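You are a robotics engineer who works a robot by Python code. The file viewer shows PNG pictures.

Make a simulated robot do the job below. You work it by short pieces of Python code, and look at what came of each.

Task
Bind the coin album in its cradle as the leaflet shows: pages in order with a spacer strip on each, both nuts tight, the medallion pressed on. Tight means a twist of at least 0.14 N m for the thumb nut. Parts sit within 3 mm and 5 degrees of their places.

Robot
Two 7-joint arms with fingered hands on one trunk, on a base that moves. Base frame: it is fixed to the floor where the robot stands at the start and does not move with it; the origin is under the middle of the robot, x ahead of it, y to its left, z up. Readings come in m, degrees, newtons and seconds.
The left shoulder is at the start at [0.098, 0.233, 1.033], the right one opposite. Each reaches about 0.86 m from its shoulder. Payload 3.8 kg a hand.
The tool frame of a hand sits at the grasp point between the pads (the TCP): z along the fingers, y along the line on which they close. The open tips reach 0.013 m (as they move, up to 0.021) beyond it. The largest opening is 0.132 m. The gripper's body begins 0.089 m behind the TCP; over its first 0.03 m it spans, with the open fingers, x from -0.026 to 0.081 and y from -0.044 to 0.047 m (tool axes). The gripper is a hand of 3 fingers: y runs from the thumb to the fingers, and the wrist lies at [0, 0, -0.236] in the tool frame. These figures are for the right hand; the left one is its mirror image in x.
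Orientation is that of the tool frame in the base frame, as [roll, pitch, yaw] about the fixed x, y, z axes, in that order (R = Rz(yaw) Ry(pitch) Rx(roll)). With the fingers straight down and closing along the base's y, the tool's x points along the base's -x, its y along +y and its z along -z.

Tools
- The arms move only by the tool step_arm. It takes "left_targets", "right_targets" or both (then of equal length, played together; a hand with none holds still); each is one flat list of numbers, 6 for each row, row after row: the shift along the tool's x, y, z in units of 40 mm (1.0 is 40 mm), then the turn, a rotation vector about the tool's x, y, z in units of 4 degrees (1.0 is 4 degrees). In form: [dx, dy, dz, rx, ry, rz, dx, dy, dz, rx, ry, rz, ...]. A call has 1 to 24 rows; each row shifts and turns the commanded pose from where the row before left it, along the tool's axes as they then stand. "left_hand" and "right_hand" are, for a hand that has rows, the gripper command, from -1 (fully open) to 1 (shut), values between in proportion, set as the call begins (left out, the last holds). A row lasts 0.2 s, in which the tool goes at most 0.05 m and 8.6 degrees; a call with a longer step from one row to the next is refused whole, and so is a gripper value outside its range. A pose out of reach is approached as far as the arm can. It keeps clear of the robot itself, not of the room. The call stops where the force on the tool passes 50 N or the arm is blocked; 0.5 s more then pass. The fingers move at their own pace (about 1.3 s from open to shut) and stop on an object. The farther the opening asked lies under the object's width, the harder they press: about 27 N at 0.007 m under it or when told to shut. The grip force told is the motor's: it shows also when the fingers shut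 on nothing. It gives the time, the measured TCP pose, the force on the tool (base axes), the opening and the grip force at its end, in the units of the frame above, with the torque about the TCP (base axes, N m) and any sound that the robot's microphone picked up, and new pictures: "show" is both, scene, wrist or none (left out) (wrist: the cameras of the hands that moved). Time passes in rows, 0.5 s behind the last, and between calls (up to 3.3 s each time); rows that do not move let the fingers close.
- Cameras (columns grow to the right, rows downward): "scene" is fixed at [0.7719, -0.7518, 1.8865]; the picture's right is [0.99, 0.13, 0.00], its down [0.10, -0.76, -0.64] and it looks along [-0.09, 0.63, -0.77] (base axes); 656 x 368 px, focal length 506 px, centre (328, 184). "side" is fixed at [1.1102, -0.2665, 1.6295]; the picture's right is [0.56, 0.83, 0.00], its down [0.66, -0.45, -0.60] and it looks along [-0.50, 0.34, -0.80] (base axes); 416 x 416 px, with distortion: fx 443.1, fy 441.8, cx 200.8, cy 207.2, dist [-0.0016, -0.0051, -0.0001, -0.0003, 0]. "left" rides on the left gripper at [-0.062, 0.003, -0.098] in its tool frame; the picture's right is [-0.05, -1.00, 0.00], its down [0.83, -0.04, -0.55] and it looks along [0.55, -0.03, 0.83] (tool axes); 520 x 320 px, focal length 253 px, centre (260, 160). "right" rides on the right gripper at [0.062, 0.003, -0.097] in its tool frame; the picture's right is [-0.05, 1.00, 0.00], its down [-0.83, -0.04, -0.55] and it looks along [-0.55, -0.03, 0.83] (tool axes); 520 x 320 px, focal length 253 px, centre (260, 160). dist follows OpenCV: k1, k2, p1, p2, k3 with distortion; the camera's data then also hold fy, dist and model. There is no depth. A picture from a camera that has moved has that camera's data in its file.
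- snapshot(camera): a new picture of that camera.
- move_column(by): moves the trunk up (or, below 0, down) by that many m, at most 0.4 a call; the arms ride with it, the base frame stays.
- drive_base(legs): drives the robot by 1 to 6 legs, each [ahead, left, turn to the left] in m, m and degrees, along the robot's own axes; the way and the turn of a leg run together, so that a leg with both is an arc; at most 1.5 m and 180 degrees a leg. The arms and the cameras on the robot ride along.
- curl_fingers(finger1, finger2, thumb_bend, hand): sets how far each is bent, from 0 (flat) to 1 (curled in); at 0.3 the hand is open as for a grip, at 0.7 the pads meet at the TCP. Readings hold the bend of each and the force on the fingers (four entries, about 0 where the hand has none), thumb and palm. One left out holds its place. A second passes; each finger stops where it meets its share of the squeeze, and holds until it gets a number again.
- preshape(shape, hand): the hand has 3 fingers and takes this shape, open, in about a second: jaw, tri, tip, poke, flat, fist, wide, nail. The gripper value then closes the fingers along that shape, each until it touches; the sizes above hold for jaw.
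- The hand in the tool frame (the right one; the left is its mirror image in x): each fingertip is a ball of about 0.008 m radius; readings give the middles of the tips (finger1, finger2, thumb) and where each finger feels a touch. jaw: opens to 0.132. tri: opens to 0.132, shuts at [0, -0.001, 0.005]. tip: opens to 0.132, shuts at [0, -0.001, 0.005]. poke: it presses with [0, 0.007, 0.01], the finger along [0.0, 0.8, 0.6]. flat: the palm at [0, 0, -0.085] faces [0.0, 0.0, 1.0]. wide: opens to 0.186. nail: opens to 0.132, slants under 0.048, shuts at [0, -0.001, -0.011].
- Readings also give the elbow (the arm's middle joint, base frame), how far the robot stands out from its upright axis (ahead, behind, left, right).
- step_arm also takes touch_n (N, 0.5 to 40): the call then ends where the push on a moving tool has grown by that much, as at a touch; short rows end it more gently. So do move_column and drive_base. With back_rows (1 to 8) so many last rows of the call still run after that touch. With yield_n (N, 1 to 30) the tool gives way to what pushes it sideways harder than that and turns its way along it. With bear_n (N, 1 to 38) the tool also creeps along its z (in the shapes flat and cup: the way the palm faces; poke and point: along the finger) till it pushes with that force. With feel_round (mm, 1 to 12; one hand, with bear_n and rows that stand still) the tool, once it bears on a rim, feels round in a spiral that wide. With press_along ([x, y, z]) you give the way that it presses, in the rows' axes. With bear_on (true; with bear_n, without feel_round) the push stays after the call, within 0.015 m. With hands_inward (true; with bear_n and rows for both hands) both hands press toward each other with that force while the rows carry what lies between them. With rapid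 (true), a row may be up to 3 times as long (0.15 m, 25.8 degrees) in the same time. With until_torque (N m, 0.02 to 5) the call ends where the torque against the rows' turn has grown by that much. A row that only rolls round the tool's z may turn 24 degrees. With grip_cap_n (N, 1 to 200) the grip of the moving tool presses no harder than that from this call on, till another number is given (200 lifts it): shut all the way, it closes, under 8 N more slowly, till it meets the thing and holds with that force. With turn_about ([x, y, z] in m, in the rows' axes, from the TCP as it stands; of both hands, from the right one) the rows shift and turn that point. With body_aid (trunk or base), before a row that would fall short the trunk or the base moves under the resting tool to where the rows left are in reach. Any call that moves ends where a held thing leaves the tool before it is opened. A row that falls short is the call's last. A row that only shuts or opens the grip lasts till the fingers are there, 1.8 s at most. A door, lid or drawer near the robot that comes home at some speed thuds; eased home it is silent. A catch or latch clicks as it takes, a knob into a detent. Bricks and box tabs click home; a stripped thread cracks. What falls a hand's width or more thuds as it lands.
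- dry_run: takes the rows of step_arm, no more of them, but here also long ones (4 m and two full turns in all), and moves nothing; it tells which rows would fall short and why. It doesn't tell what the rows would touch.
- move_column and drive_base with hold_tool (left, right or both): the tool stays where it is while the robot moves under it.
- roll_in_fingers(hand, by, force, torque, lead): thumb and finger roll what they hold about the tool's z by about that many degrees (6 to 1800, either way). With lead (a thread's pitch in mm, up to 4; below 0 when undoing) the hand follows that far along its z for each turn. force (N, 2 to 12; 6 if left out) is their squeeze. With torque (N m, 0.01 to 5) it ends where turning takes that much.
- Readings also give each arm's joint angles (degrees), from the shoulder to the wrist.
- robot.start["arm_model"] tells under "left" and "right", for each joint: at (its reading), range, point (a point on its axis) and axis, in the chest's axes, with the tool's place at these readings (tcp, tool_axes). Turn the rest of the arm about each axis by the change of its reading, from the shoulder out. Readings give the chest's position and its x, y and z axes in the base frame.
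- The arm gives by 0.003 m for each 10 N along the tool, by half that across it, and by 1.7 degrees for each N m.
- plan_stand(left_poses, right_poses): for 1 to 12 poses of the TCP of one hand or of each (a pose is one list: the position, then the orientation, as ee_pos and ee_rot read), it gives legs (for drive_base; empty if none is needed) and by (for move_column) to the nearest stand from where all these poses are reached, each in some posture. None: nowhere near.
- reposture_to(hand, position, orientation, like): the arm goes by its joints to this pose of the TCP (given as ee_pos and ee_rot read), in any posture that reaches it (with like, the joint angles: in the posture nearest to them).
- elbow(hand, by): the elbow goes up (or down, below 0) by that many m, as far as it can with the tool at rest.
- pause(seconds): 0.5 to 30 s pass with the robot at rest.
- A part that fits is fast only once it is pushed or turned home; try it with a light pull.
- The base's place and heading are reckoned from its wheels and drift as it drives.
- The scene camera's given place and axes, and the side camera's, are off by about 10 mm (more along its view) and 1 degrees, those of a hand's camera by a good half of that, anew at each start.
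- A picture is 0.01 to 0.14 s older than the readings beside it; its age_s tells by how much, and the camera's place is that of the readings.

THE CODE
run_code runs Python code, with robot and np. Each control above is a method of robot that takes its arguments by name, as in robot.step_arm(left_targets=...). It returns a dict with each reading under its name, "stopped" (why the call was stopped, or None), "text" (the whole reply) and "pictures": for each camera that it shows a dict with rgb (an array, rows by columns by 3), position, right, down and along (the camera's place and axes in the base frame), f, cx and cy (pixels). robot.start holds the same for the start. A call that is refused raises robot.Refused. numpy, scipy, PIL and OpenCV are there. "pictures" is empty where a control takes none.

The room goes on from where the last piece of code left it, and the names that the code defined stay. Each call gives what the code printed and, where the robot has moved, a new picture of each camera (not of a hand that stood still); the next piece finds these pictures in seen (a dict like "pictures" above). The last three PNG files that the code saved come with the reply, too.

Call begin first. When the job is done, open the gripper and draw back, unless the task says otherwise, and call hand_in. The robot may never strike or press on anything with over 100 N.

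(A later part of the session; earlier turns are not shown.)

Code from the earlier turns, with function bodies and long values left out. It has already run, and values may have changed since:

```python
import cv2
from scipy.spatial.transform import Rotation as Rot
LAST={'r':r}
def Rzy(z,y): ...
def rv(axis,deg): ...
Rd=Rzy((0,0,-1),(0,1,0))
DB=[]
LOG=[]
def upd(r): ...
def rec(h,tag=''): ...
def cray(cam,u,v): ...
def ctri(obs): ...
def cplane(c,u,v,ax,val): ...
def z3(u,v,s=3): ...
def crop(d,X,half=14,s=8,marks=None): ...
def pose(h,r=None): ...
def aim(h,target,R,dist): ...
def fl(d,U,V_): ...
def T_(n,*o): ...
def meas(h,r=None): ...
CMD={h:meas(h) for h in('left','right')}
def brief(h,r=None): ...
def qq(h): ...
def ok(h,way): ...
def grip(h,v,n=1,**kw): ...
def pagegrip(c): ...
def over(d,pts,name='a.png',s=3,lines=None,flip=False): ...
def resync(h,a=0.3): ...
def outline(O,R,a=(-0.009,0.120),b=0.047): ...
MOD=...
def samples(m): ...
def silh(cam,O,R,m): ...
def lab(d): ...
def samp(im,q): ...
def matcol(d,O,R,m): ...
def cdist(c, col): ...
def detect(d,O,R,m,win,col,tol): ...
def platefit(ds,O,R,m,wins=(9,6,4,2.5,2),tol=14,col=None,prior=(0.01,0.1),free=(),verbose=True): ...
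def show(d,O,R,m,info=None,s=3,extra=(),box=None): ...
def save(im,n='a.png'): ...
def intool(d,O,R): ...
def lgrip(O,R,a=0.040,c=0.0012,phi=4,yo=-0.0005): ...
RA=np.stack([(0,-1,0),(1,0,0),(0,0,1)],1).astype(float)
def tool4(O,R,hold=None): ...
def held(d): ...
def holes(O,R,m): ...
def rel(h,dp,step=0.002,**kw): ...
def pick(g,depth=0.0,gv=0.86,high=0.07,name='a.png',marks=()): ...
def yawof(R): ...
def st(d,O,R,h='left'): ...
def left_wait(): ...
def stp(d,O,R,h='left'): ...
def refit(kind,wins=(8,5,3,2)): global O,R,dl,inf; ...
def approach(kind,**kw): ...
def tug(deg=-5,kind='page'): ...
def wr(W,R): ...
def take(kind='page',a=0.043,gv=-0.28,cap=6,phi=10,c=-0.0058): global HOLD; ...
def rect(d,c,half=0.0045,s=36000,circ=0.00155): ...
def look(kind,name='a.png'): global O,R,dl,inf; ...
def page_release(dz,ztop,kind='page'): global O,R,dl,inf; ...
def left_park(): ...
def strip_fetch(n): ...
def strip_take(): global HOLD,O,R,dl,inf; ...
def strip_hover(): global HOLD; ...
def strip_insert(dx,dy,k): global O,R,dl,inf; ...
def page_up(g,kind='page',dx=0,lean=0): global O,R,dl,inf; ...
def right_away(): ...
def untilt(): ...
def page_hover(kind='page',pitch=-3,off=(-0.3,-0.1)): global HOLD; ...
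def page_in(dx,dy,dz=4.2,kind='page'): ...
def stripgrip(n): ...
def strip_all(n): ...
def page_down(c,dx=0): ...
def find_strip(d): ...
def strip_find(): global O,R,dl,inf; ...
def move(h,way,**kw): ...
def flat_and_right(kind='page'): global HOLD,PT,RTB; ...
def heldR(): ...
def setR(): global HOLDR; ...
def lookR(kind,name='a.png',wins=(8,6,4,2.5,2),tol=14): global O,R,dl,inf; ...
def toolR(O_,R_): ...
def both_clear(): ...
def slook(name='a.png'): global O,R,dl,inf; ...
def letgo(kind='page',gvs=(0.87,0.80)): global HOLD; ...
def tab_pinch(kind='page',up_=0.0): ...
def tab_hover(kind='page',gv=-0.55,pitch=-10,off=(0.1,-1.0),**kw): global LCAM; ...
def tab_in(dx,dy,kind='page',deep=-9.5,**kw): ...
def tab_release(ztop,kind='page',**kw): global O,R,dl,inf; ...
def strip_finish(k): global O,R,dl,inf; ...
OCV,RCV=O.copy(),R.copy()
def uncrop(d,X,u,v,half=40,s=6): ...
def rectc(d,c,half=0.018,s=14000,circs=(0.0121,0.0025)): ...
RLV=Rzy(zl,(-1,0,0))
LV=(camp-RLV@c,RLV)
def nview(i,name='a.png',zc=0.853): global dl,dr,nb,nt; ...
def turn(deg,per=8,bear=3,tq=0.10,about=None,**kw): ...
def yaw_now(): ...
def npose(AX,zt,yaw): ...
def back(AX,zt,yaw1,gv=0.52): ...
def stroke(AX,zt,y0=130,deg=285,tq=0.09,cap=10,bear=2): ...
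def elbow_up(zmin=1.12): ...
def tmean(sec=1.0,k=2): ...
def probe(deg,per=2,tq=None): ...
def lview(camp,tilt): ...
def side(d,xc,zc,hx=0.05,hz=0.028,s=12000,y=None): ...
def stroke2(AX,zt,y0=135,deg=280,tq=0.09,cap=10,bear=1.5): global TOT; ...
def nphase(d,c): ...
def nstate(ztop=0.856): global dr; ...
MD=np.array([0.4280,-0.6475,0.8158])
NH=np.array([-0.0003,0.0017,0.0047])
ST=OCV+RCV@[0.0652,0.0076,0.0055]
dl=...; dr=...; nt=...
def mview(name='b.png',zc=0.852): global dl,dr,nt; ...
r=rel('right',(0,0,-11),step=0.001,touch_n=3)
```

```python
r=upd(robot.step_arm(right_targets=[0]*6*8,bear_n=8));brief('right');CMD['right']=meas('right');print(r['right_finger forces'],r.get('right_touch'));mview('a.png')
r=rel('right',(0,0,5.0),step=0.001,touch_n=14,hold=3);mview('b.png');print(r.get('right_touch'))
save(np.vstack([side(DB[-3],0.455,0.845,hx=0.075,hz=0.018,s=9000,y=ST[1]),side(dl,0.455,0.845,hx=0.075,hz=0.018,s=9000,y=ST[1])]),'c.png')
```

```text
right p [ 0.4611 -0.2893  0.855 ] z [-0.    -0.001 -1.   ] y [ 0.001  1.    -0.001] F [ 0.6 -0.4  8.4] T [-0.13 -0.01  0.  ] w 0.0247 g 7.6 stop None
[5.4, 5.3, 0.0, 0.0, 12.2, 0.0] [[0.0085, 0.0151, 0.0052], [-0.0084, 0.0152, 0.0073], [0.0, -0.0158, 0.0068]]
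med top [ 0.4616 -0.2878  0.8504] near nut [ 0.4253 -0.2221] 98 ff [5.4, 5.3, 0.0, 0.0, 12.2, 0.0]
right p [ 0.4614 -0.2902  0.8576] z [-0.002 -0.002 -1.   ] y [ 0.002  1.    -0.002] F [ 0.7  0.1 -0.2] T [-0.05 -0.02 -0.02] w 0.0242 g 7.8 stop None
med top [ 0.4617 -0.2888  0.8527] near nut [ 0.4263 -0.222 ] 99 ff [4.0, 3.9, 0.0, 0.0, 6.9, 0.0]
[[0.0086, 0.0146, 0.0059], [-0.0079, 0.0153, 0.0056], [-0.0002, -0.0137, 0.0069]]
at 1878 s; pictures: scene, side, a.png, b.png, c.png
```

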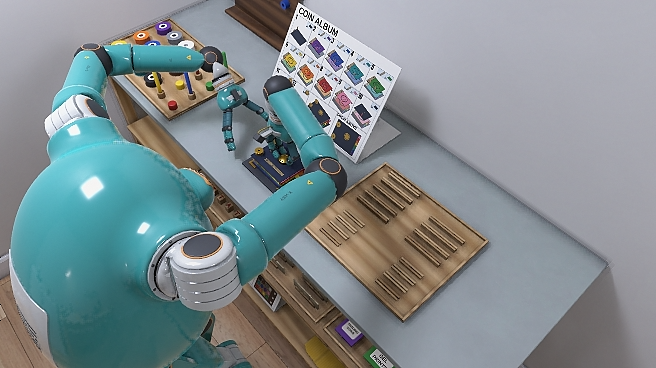

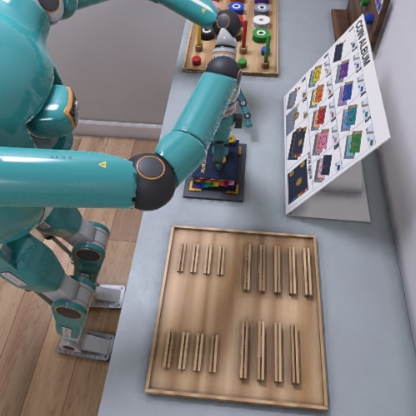

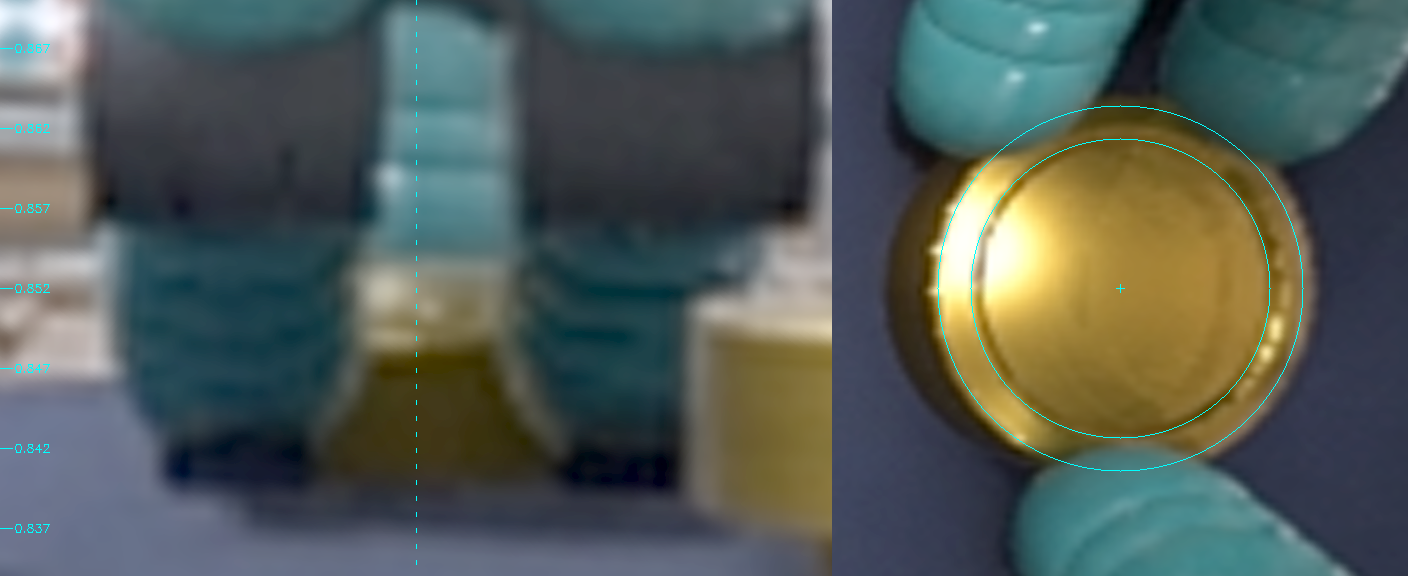

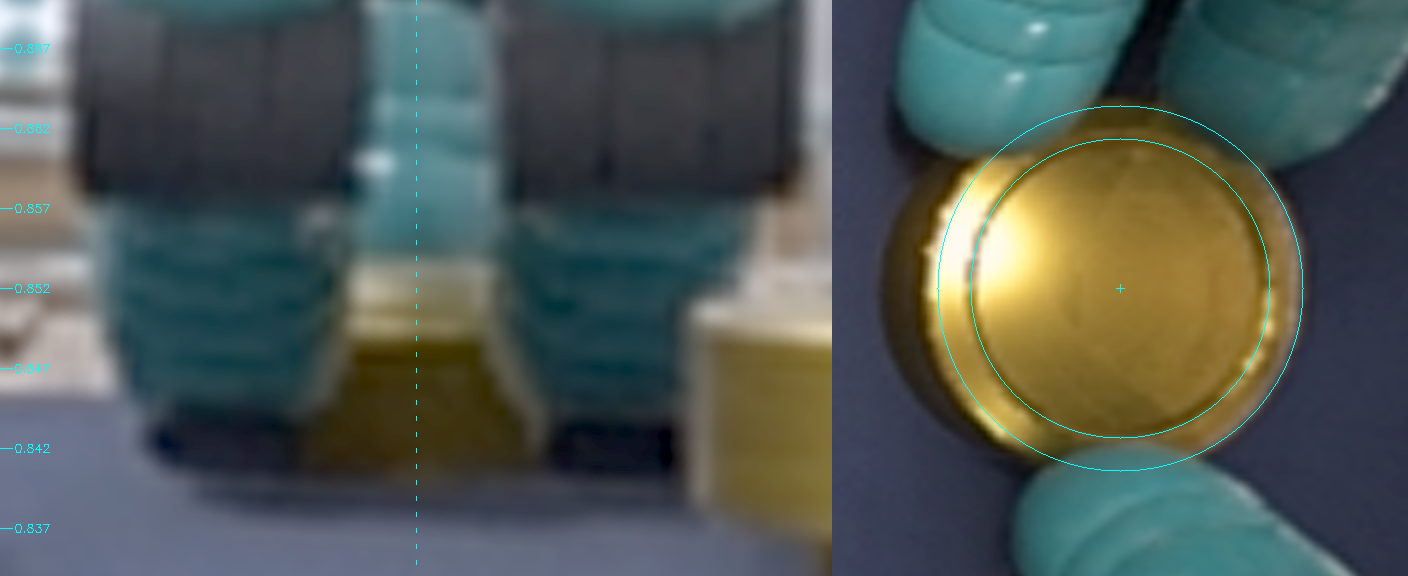

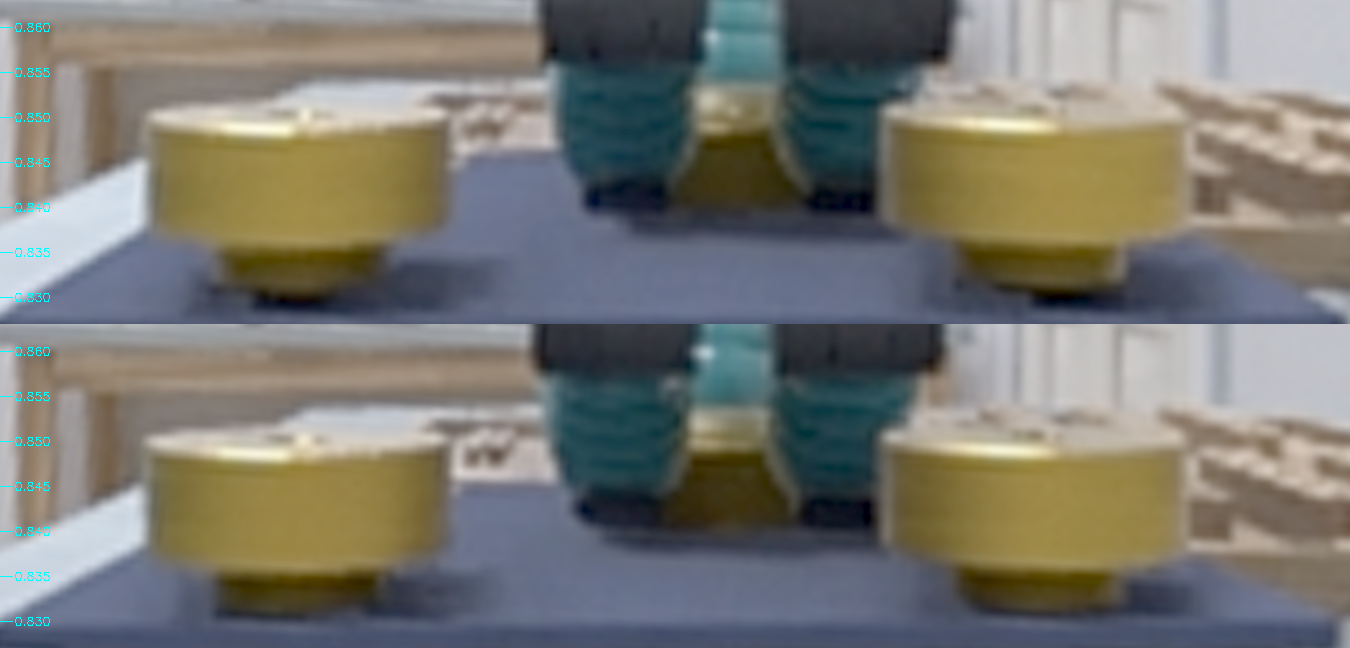

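```python
r=rel('right',(0,0,-2.2),step=0.001,hold=2)
grip('right',0.36,3);P,Rt=CMD['right'];move('right',[(P+[0,0,0.05],Rt),((0.45,-0.33,0.95),Rd)],step=0.01,quiet=True,hold=2)
LV2=lview([0.456,-0.10,0.849],52);move('left',[LV2],step=0.006,astep=3,touch_n=3,hold=3);qq('left');dl=rec('left');dr=rec('right')
save(side(dl,0.453,0.835,hx=0.062));save(side(dl,0.4607,0.846,hx=0.03,hz=0.012,s=20000,y=ST[1]),'b.png')
Oq,Rq,iq=platefit(dr,OCV,RCV,MOD['cover'],prior=(0.01,0.03),wins=(6,4,2.5,2));print(Oq,np.degrees(Rot.from_matrix(Rq@RA.T).as_rotvec()).round(1));save(show(dr,Oq,Rq,MOD['cover'],s=2),'c.png')
```

```text
right p [ 0.4616 -0.2903  0.8563] z [-0.001 -0.001 -1.   ] y [ 0.002  1.    -0.001] F [-0.1  0.6  3.5] T [-0.02 -0.    0.  ] w 0.0245 g 8.2 stop None
left p [ 0.4556 -0.2032  0.8447] z [ 0.004 -0.789 -0.614] y [-1.    -0.003 -0.003] F [ 0.9 -1.1  0.1] T [-0.03  0.    0.  ] w 0.132 g 0.1 stop None
    q [46.1, 69.2, -39.9, 95.8, -57.6, 59.1, 13.8] elbow [0.191 0.118 1.043]
fit med 0.17 inliers [42, 44, 0, 5] of 95 dO [ 0.3 -1.2  6. ] dR [-0.1 -0.2 -0.5] {}
[ 0.4508 -0.2234  0.8456] [-0.2 -0.1 -0.5]
at 1886 s; pictures: scene, right, left, side, a.png, b.png, c.png
```

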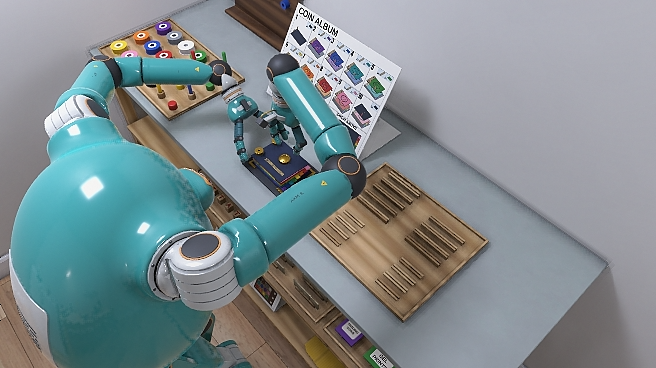

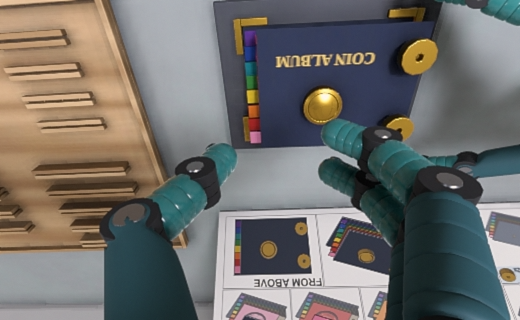

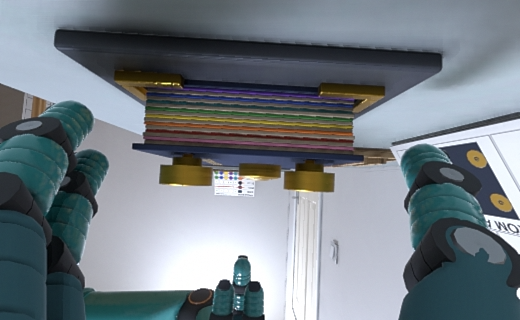

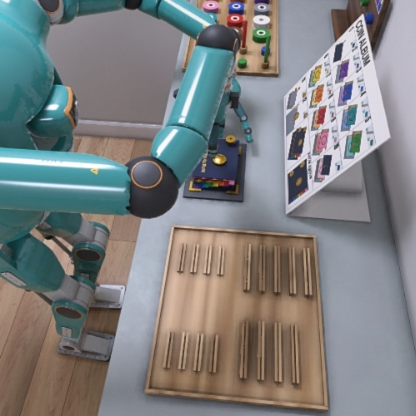

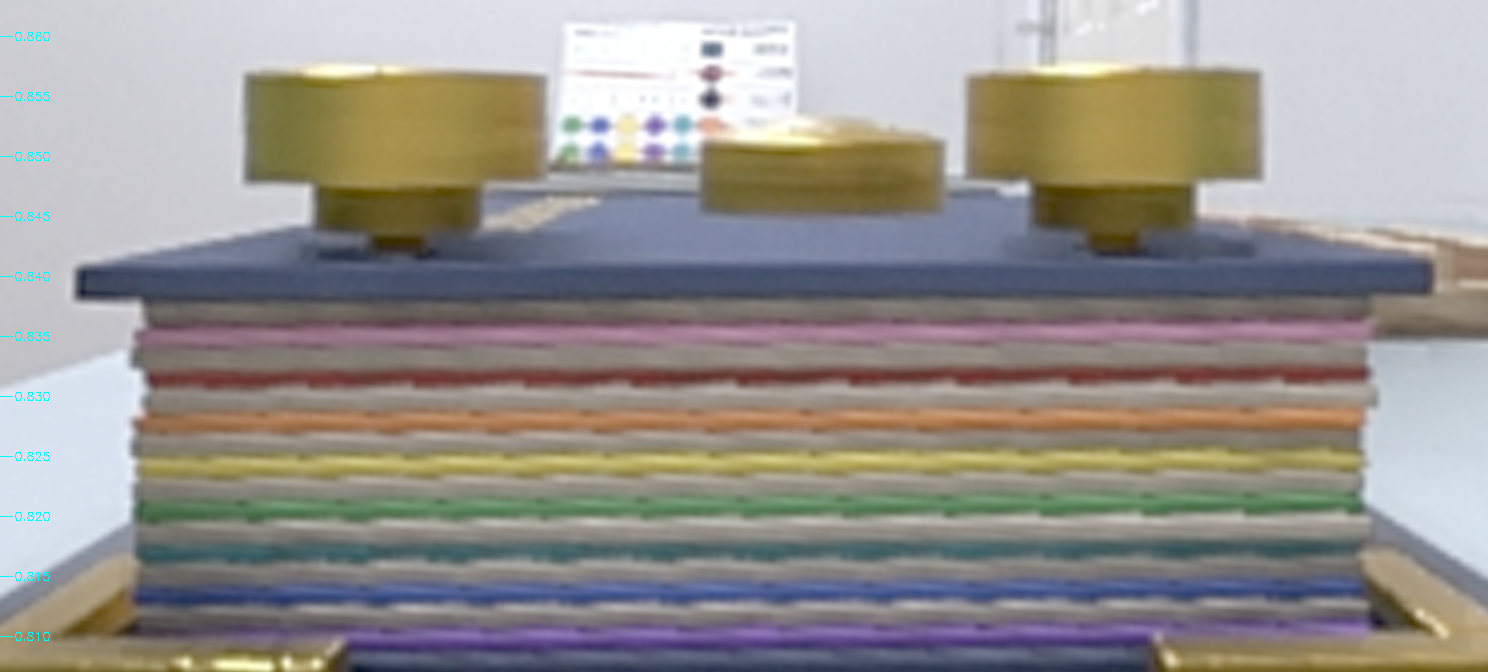

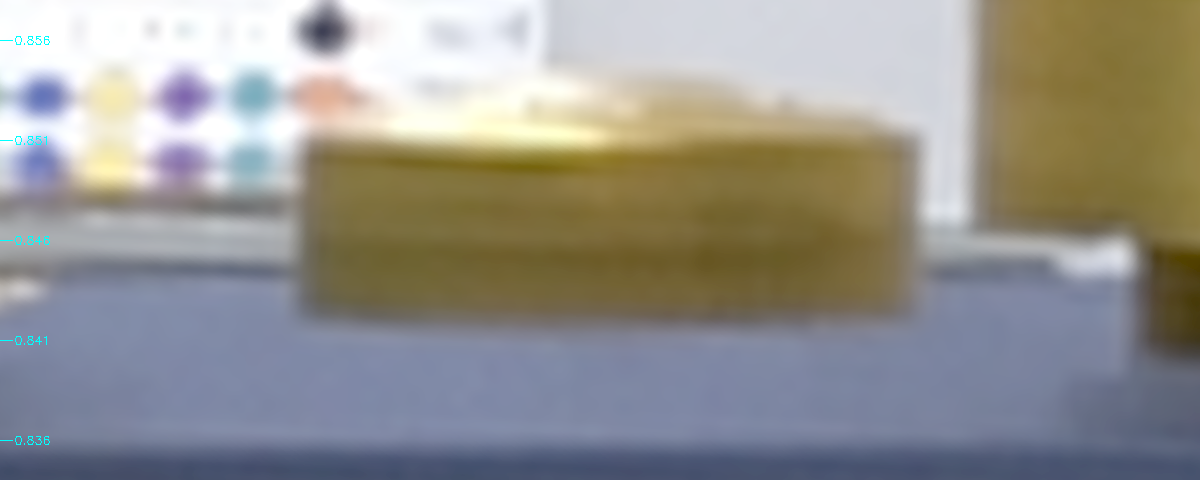

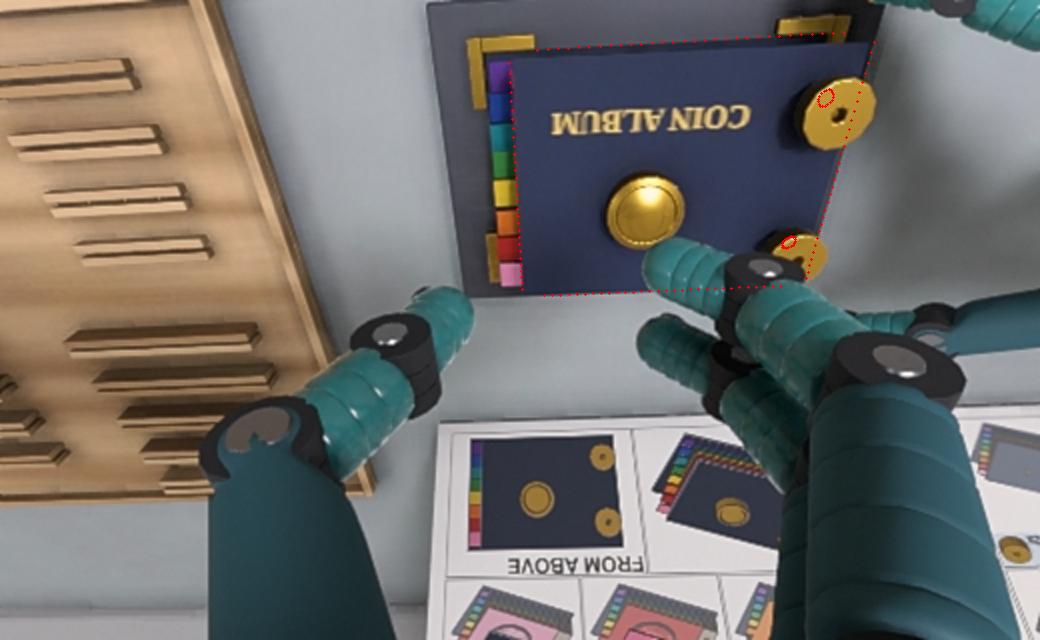

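```python
P,Rt=CMD['left'];move('left',[(P+[0,0.02,0.06],Rt),(LV[0]+[-0.02,0.06,0.14],RLV),((0.40,0.07,1.06),Rzy((0.1,0,-1),(0,1,0)))],quiet=True);qq('left')
upd(robot.preshape(shape='jaw',hand='right'))
Rv=rv((0,1,0),-32)@Rd;ims=[]
for tgt in[(0.68,-0.29,0.93),(0.68,-0.13,0.93)]:
    w=[aim('right',tgt,Rv,0.25)];o=ok('right',w);print(w[0][0],o)
    if o[0]:
        move('right',w,quiet=True,hold=3,touch_n=None) if False else move('right',w,quiet=True,hold=3)
        ims.append(rec('right'))
for d,n in zip(ims,'ab'):save(cv2.resize(d['rgb'][::-1,::-1],None,fx=3,fy=3,interpolation=cv2.INTER_CUBIC),n+'.png')
```

```text
q [52.3, 110.6, -24.6, 104.0, -70.6, 90.2, -70.1] elbow [0.093 0.149 1.258]
[ 0.5702 -0.2759  0.9814] (True, 'every row is in reach')
[ 0.5702 -0.1159  0.9814] (False, 'right hand would fall short: row 1 (row 1: joint 2 at its end (1 is at the shoulder); short by 0.03 m and 0.0 degrees; no clear posture reaches the last pose from here; it does with the base 0.071 m ahead and 0.071 to the left; it does with the tool turned by [16.0, 20.0, 16.0] degrees about the base axes; with body_aid the robot looks for a place from which the rows are in reach)')
at 1894 s; pictures: scene, right, left, side, a.png
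```

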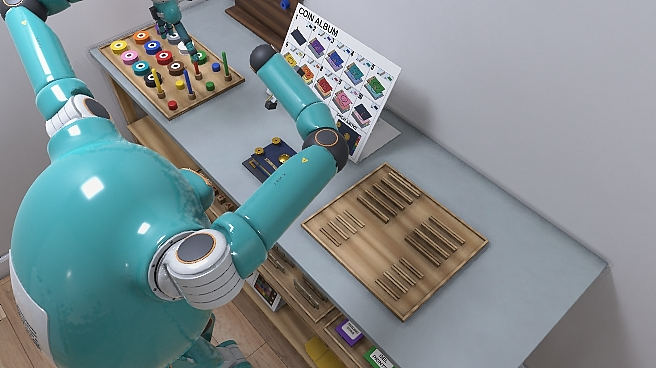

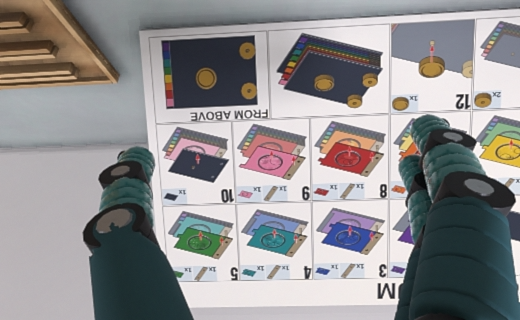

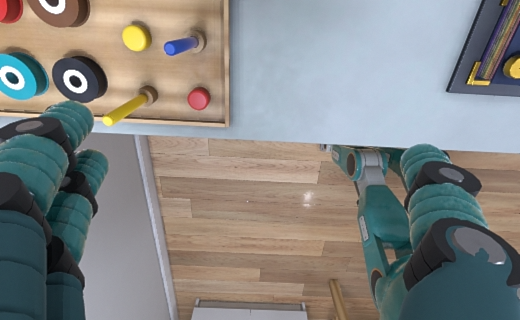

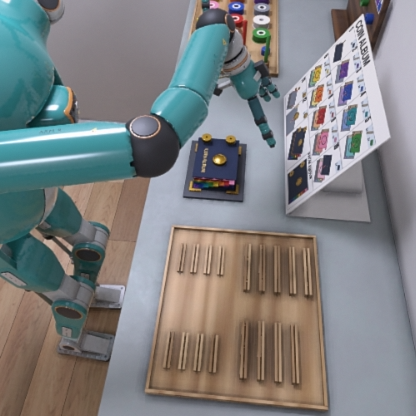

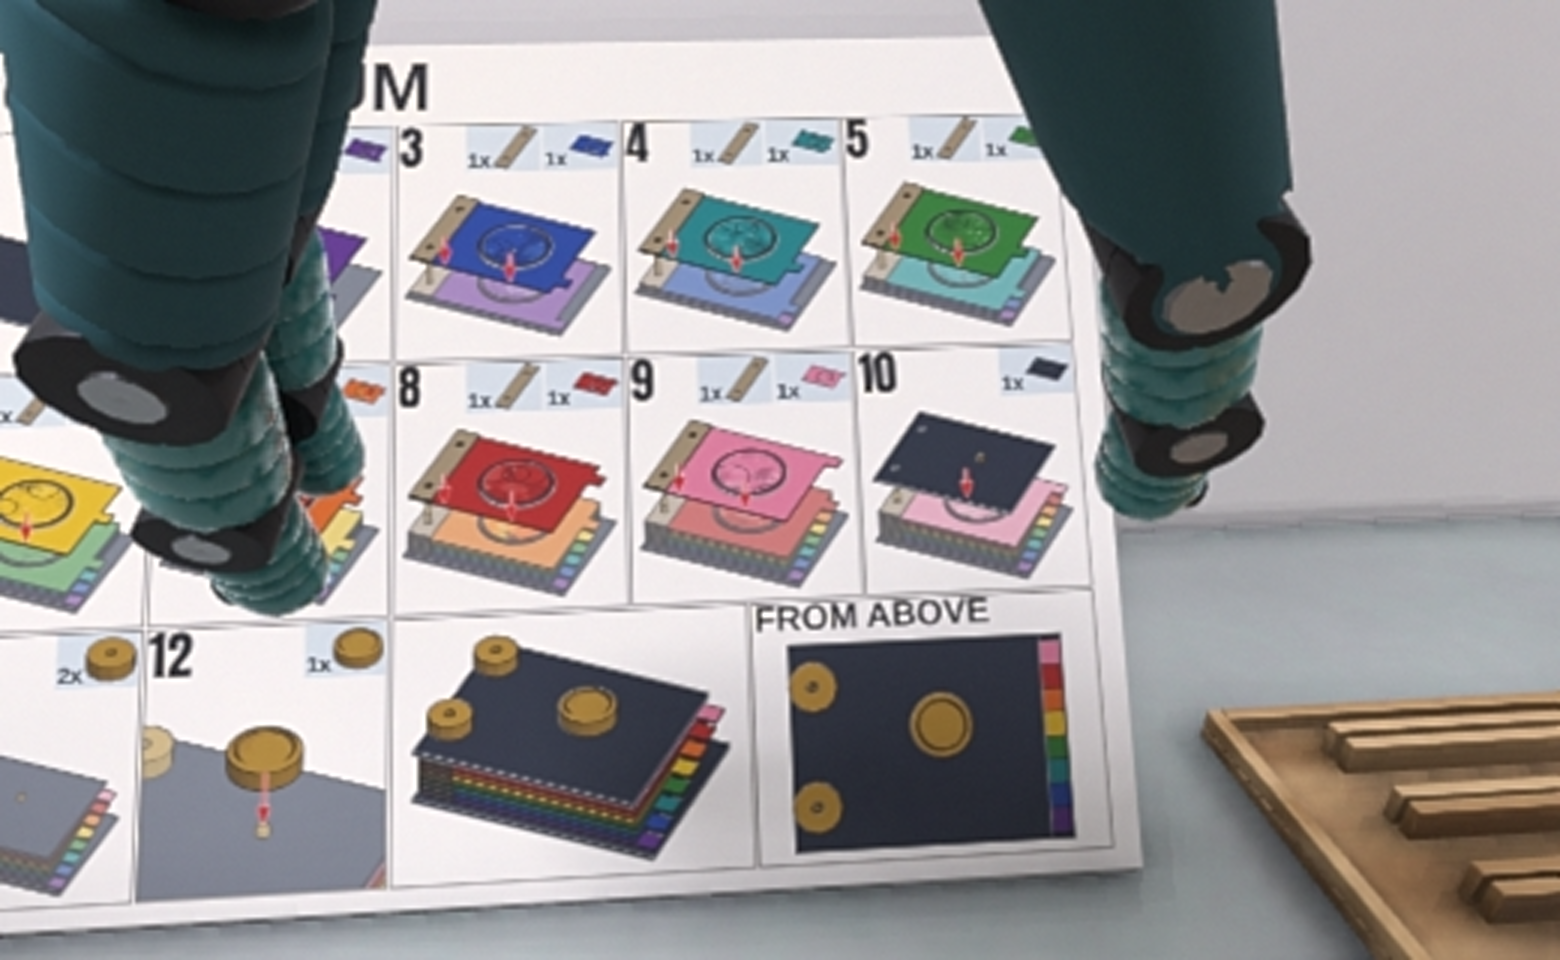

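```python
w=[((0.50,-0.33,1.02),Rd),((0.40,-0.62,1.06),Rd),((0.33,-0.70,1.08),Rd)];print(ok('right',w))
move('right',w,quiet=True,hold=3)
r=upd(robot.pause(seconds=3));brief('right');brief('left')
for cam,n,s in(('scene','a',2),('side','b',2)):
    p=robot.snapshot(camera=cam)['pictures'][cam]['rgb'];p0=robot.start['pictures'][cam]['rgb']
    im=(np.vstack if cam=='scene' else np.hstack)([p0,p]);save(cv2.resize(im,None,fx=s,fy=s,interpolation=cv2.INTER_CUBIC),n+'.png')
import re
print([(l['clock'],x) for l in LOG for x in l['text'].split('\n') if re.search('heard|crack|thud',x)])
print('max force',max(max(np.linalg.norm(l[h+'_contact_force']) for h in('left','right')) for l in LOG))
```

```text
(True, 'every row is in reach')
right p [ 0.3282 -0.6997  1.0782] z [-0.002  0.002 -1.   ] y [0.006 1.    0.002] F [-0.2 -0.1 -0.1] T [ 0.01 -0.    0.  ] w 0.1315 g 0.0 stop None
left p [0.4002 0.0702 1.0599] z [ 0.096  0.    -0.995] y [0.002 1.    0.   ] F [ 0.4  0.7 -0.9] T [-0.01 -0.01  0.01] w 0.132 g 0.0 stop None
[(1873.5, 'heard: snap')]
max force 8.431488599292535
at 1902 s; pictures: scene, right, side, a.png, b.png
```

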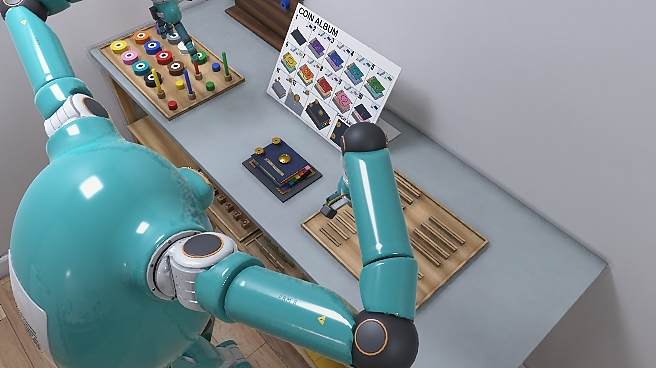

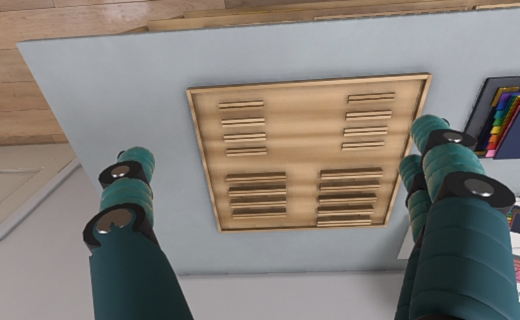

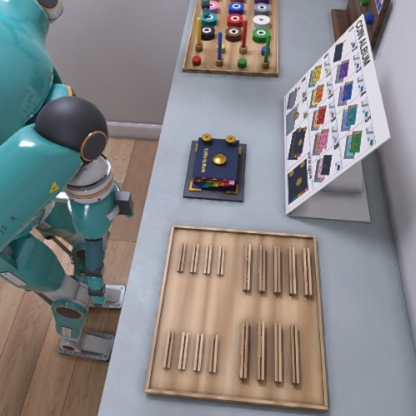

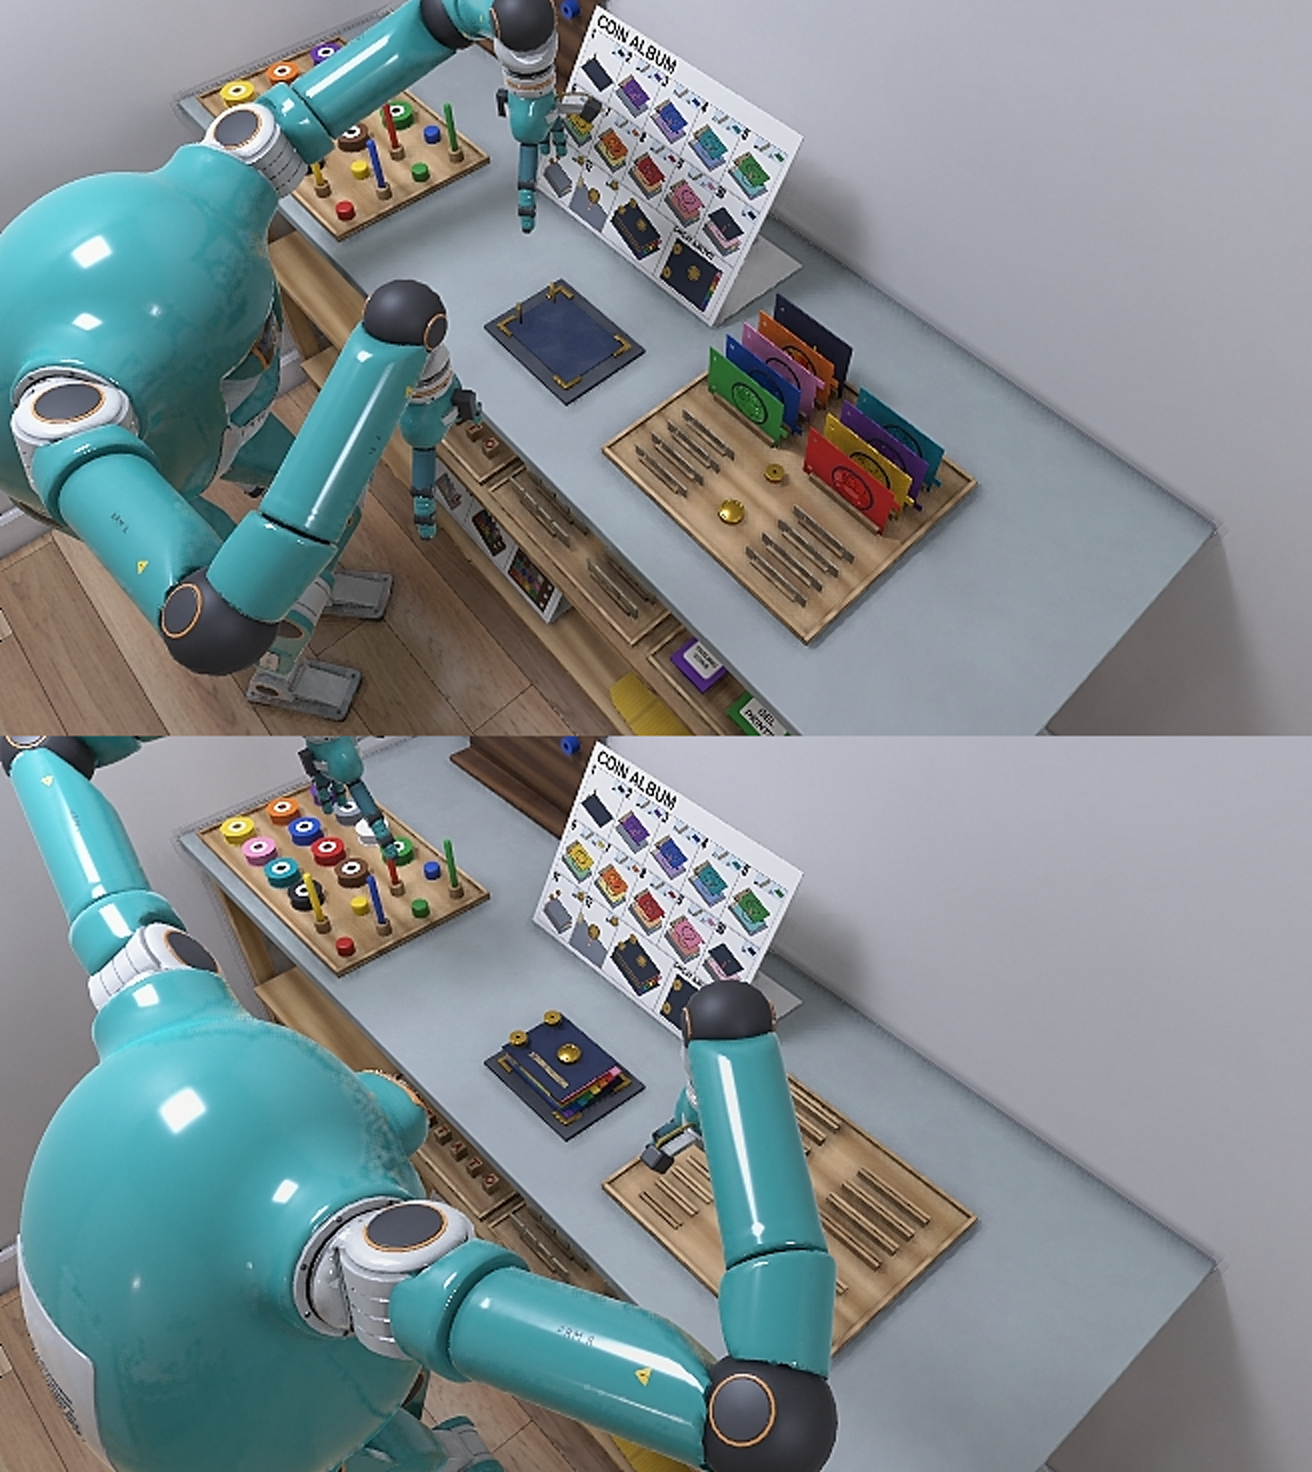

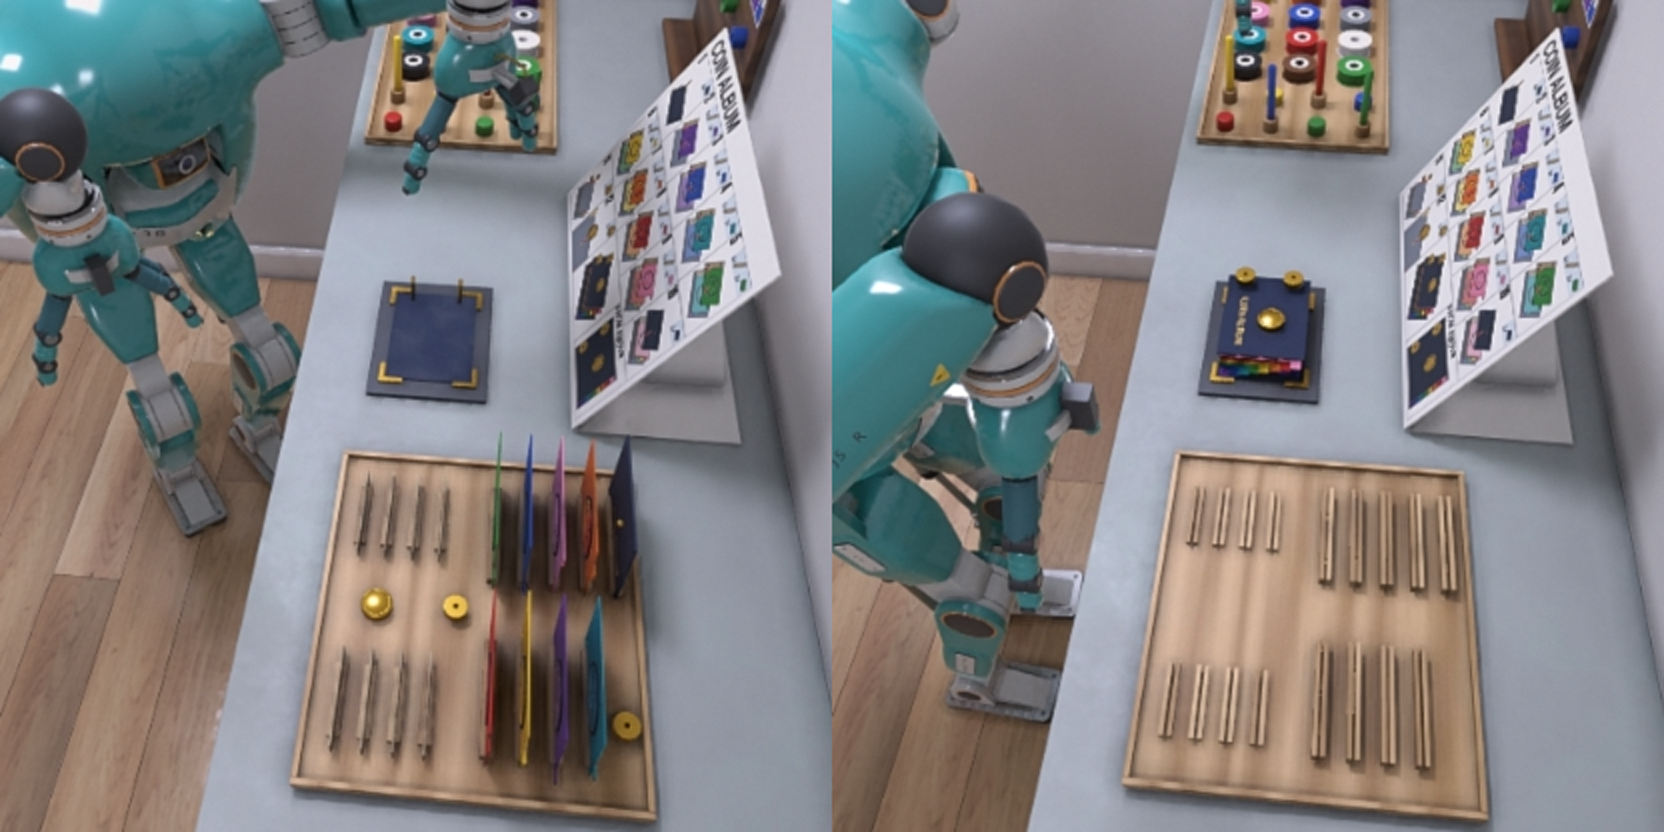

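Request:
hand_in()

```text
Handed in.
```

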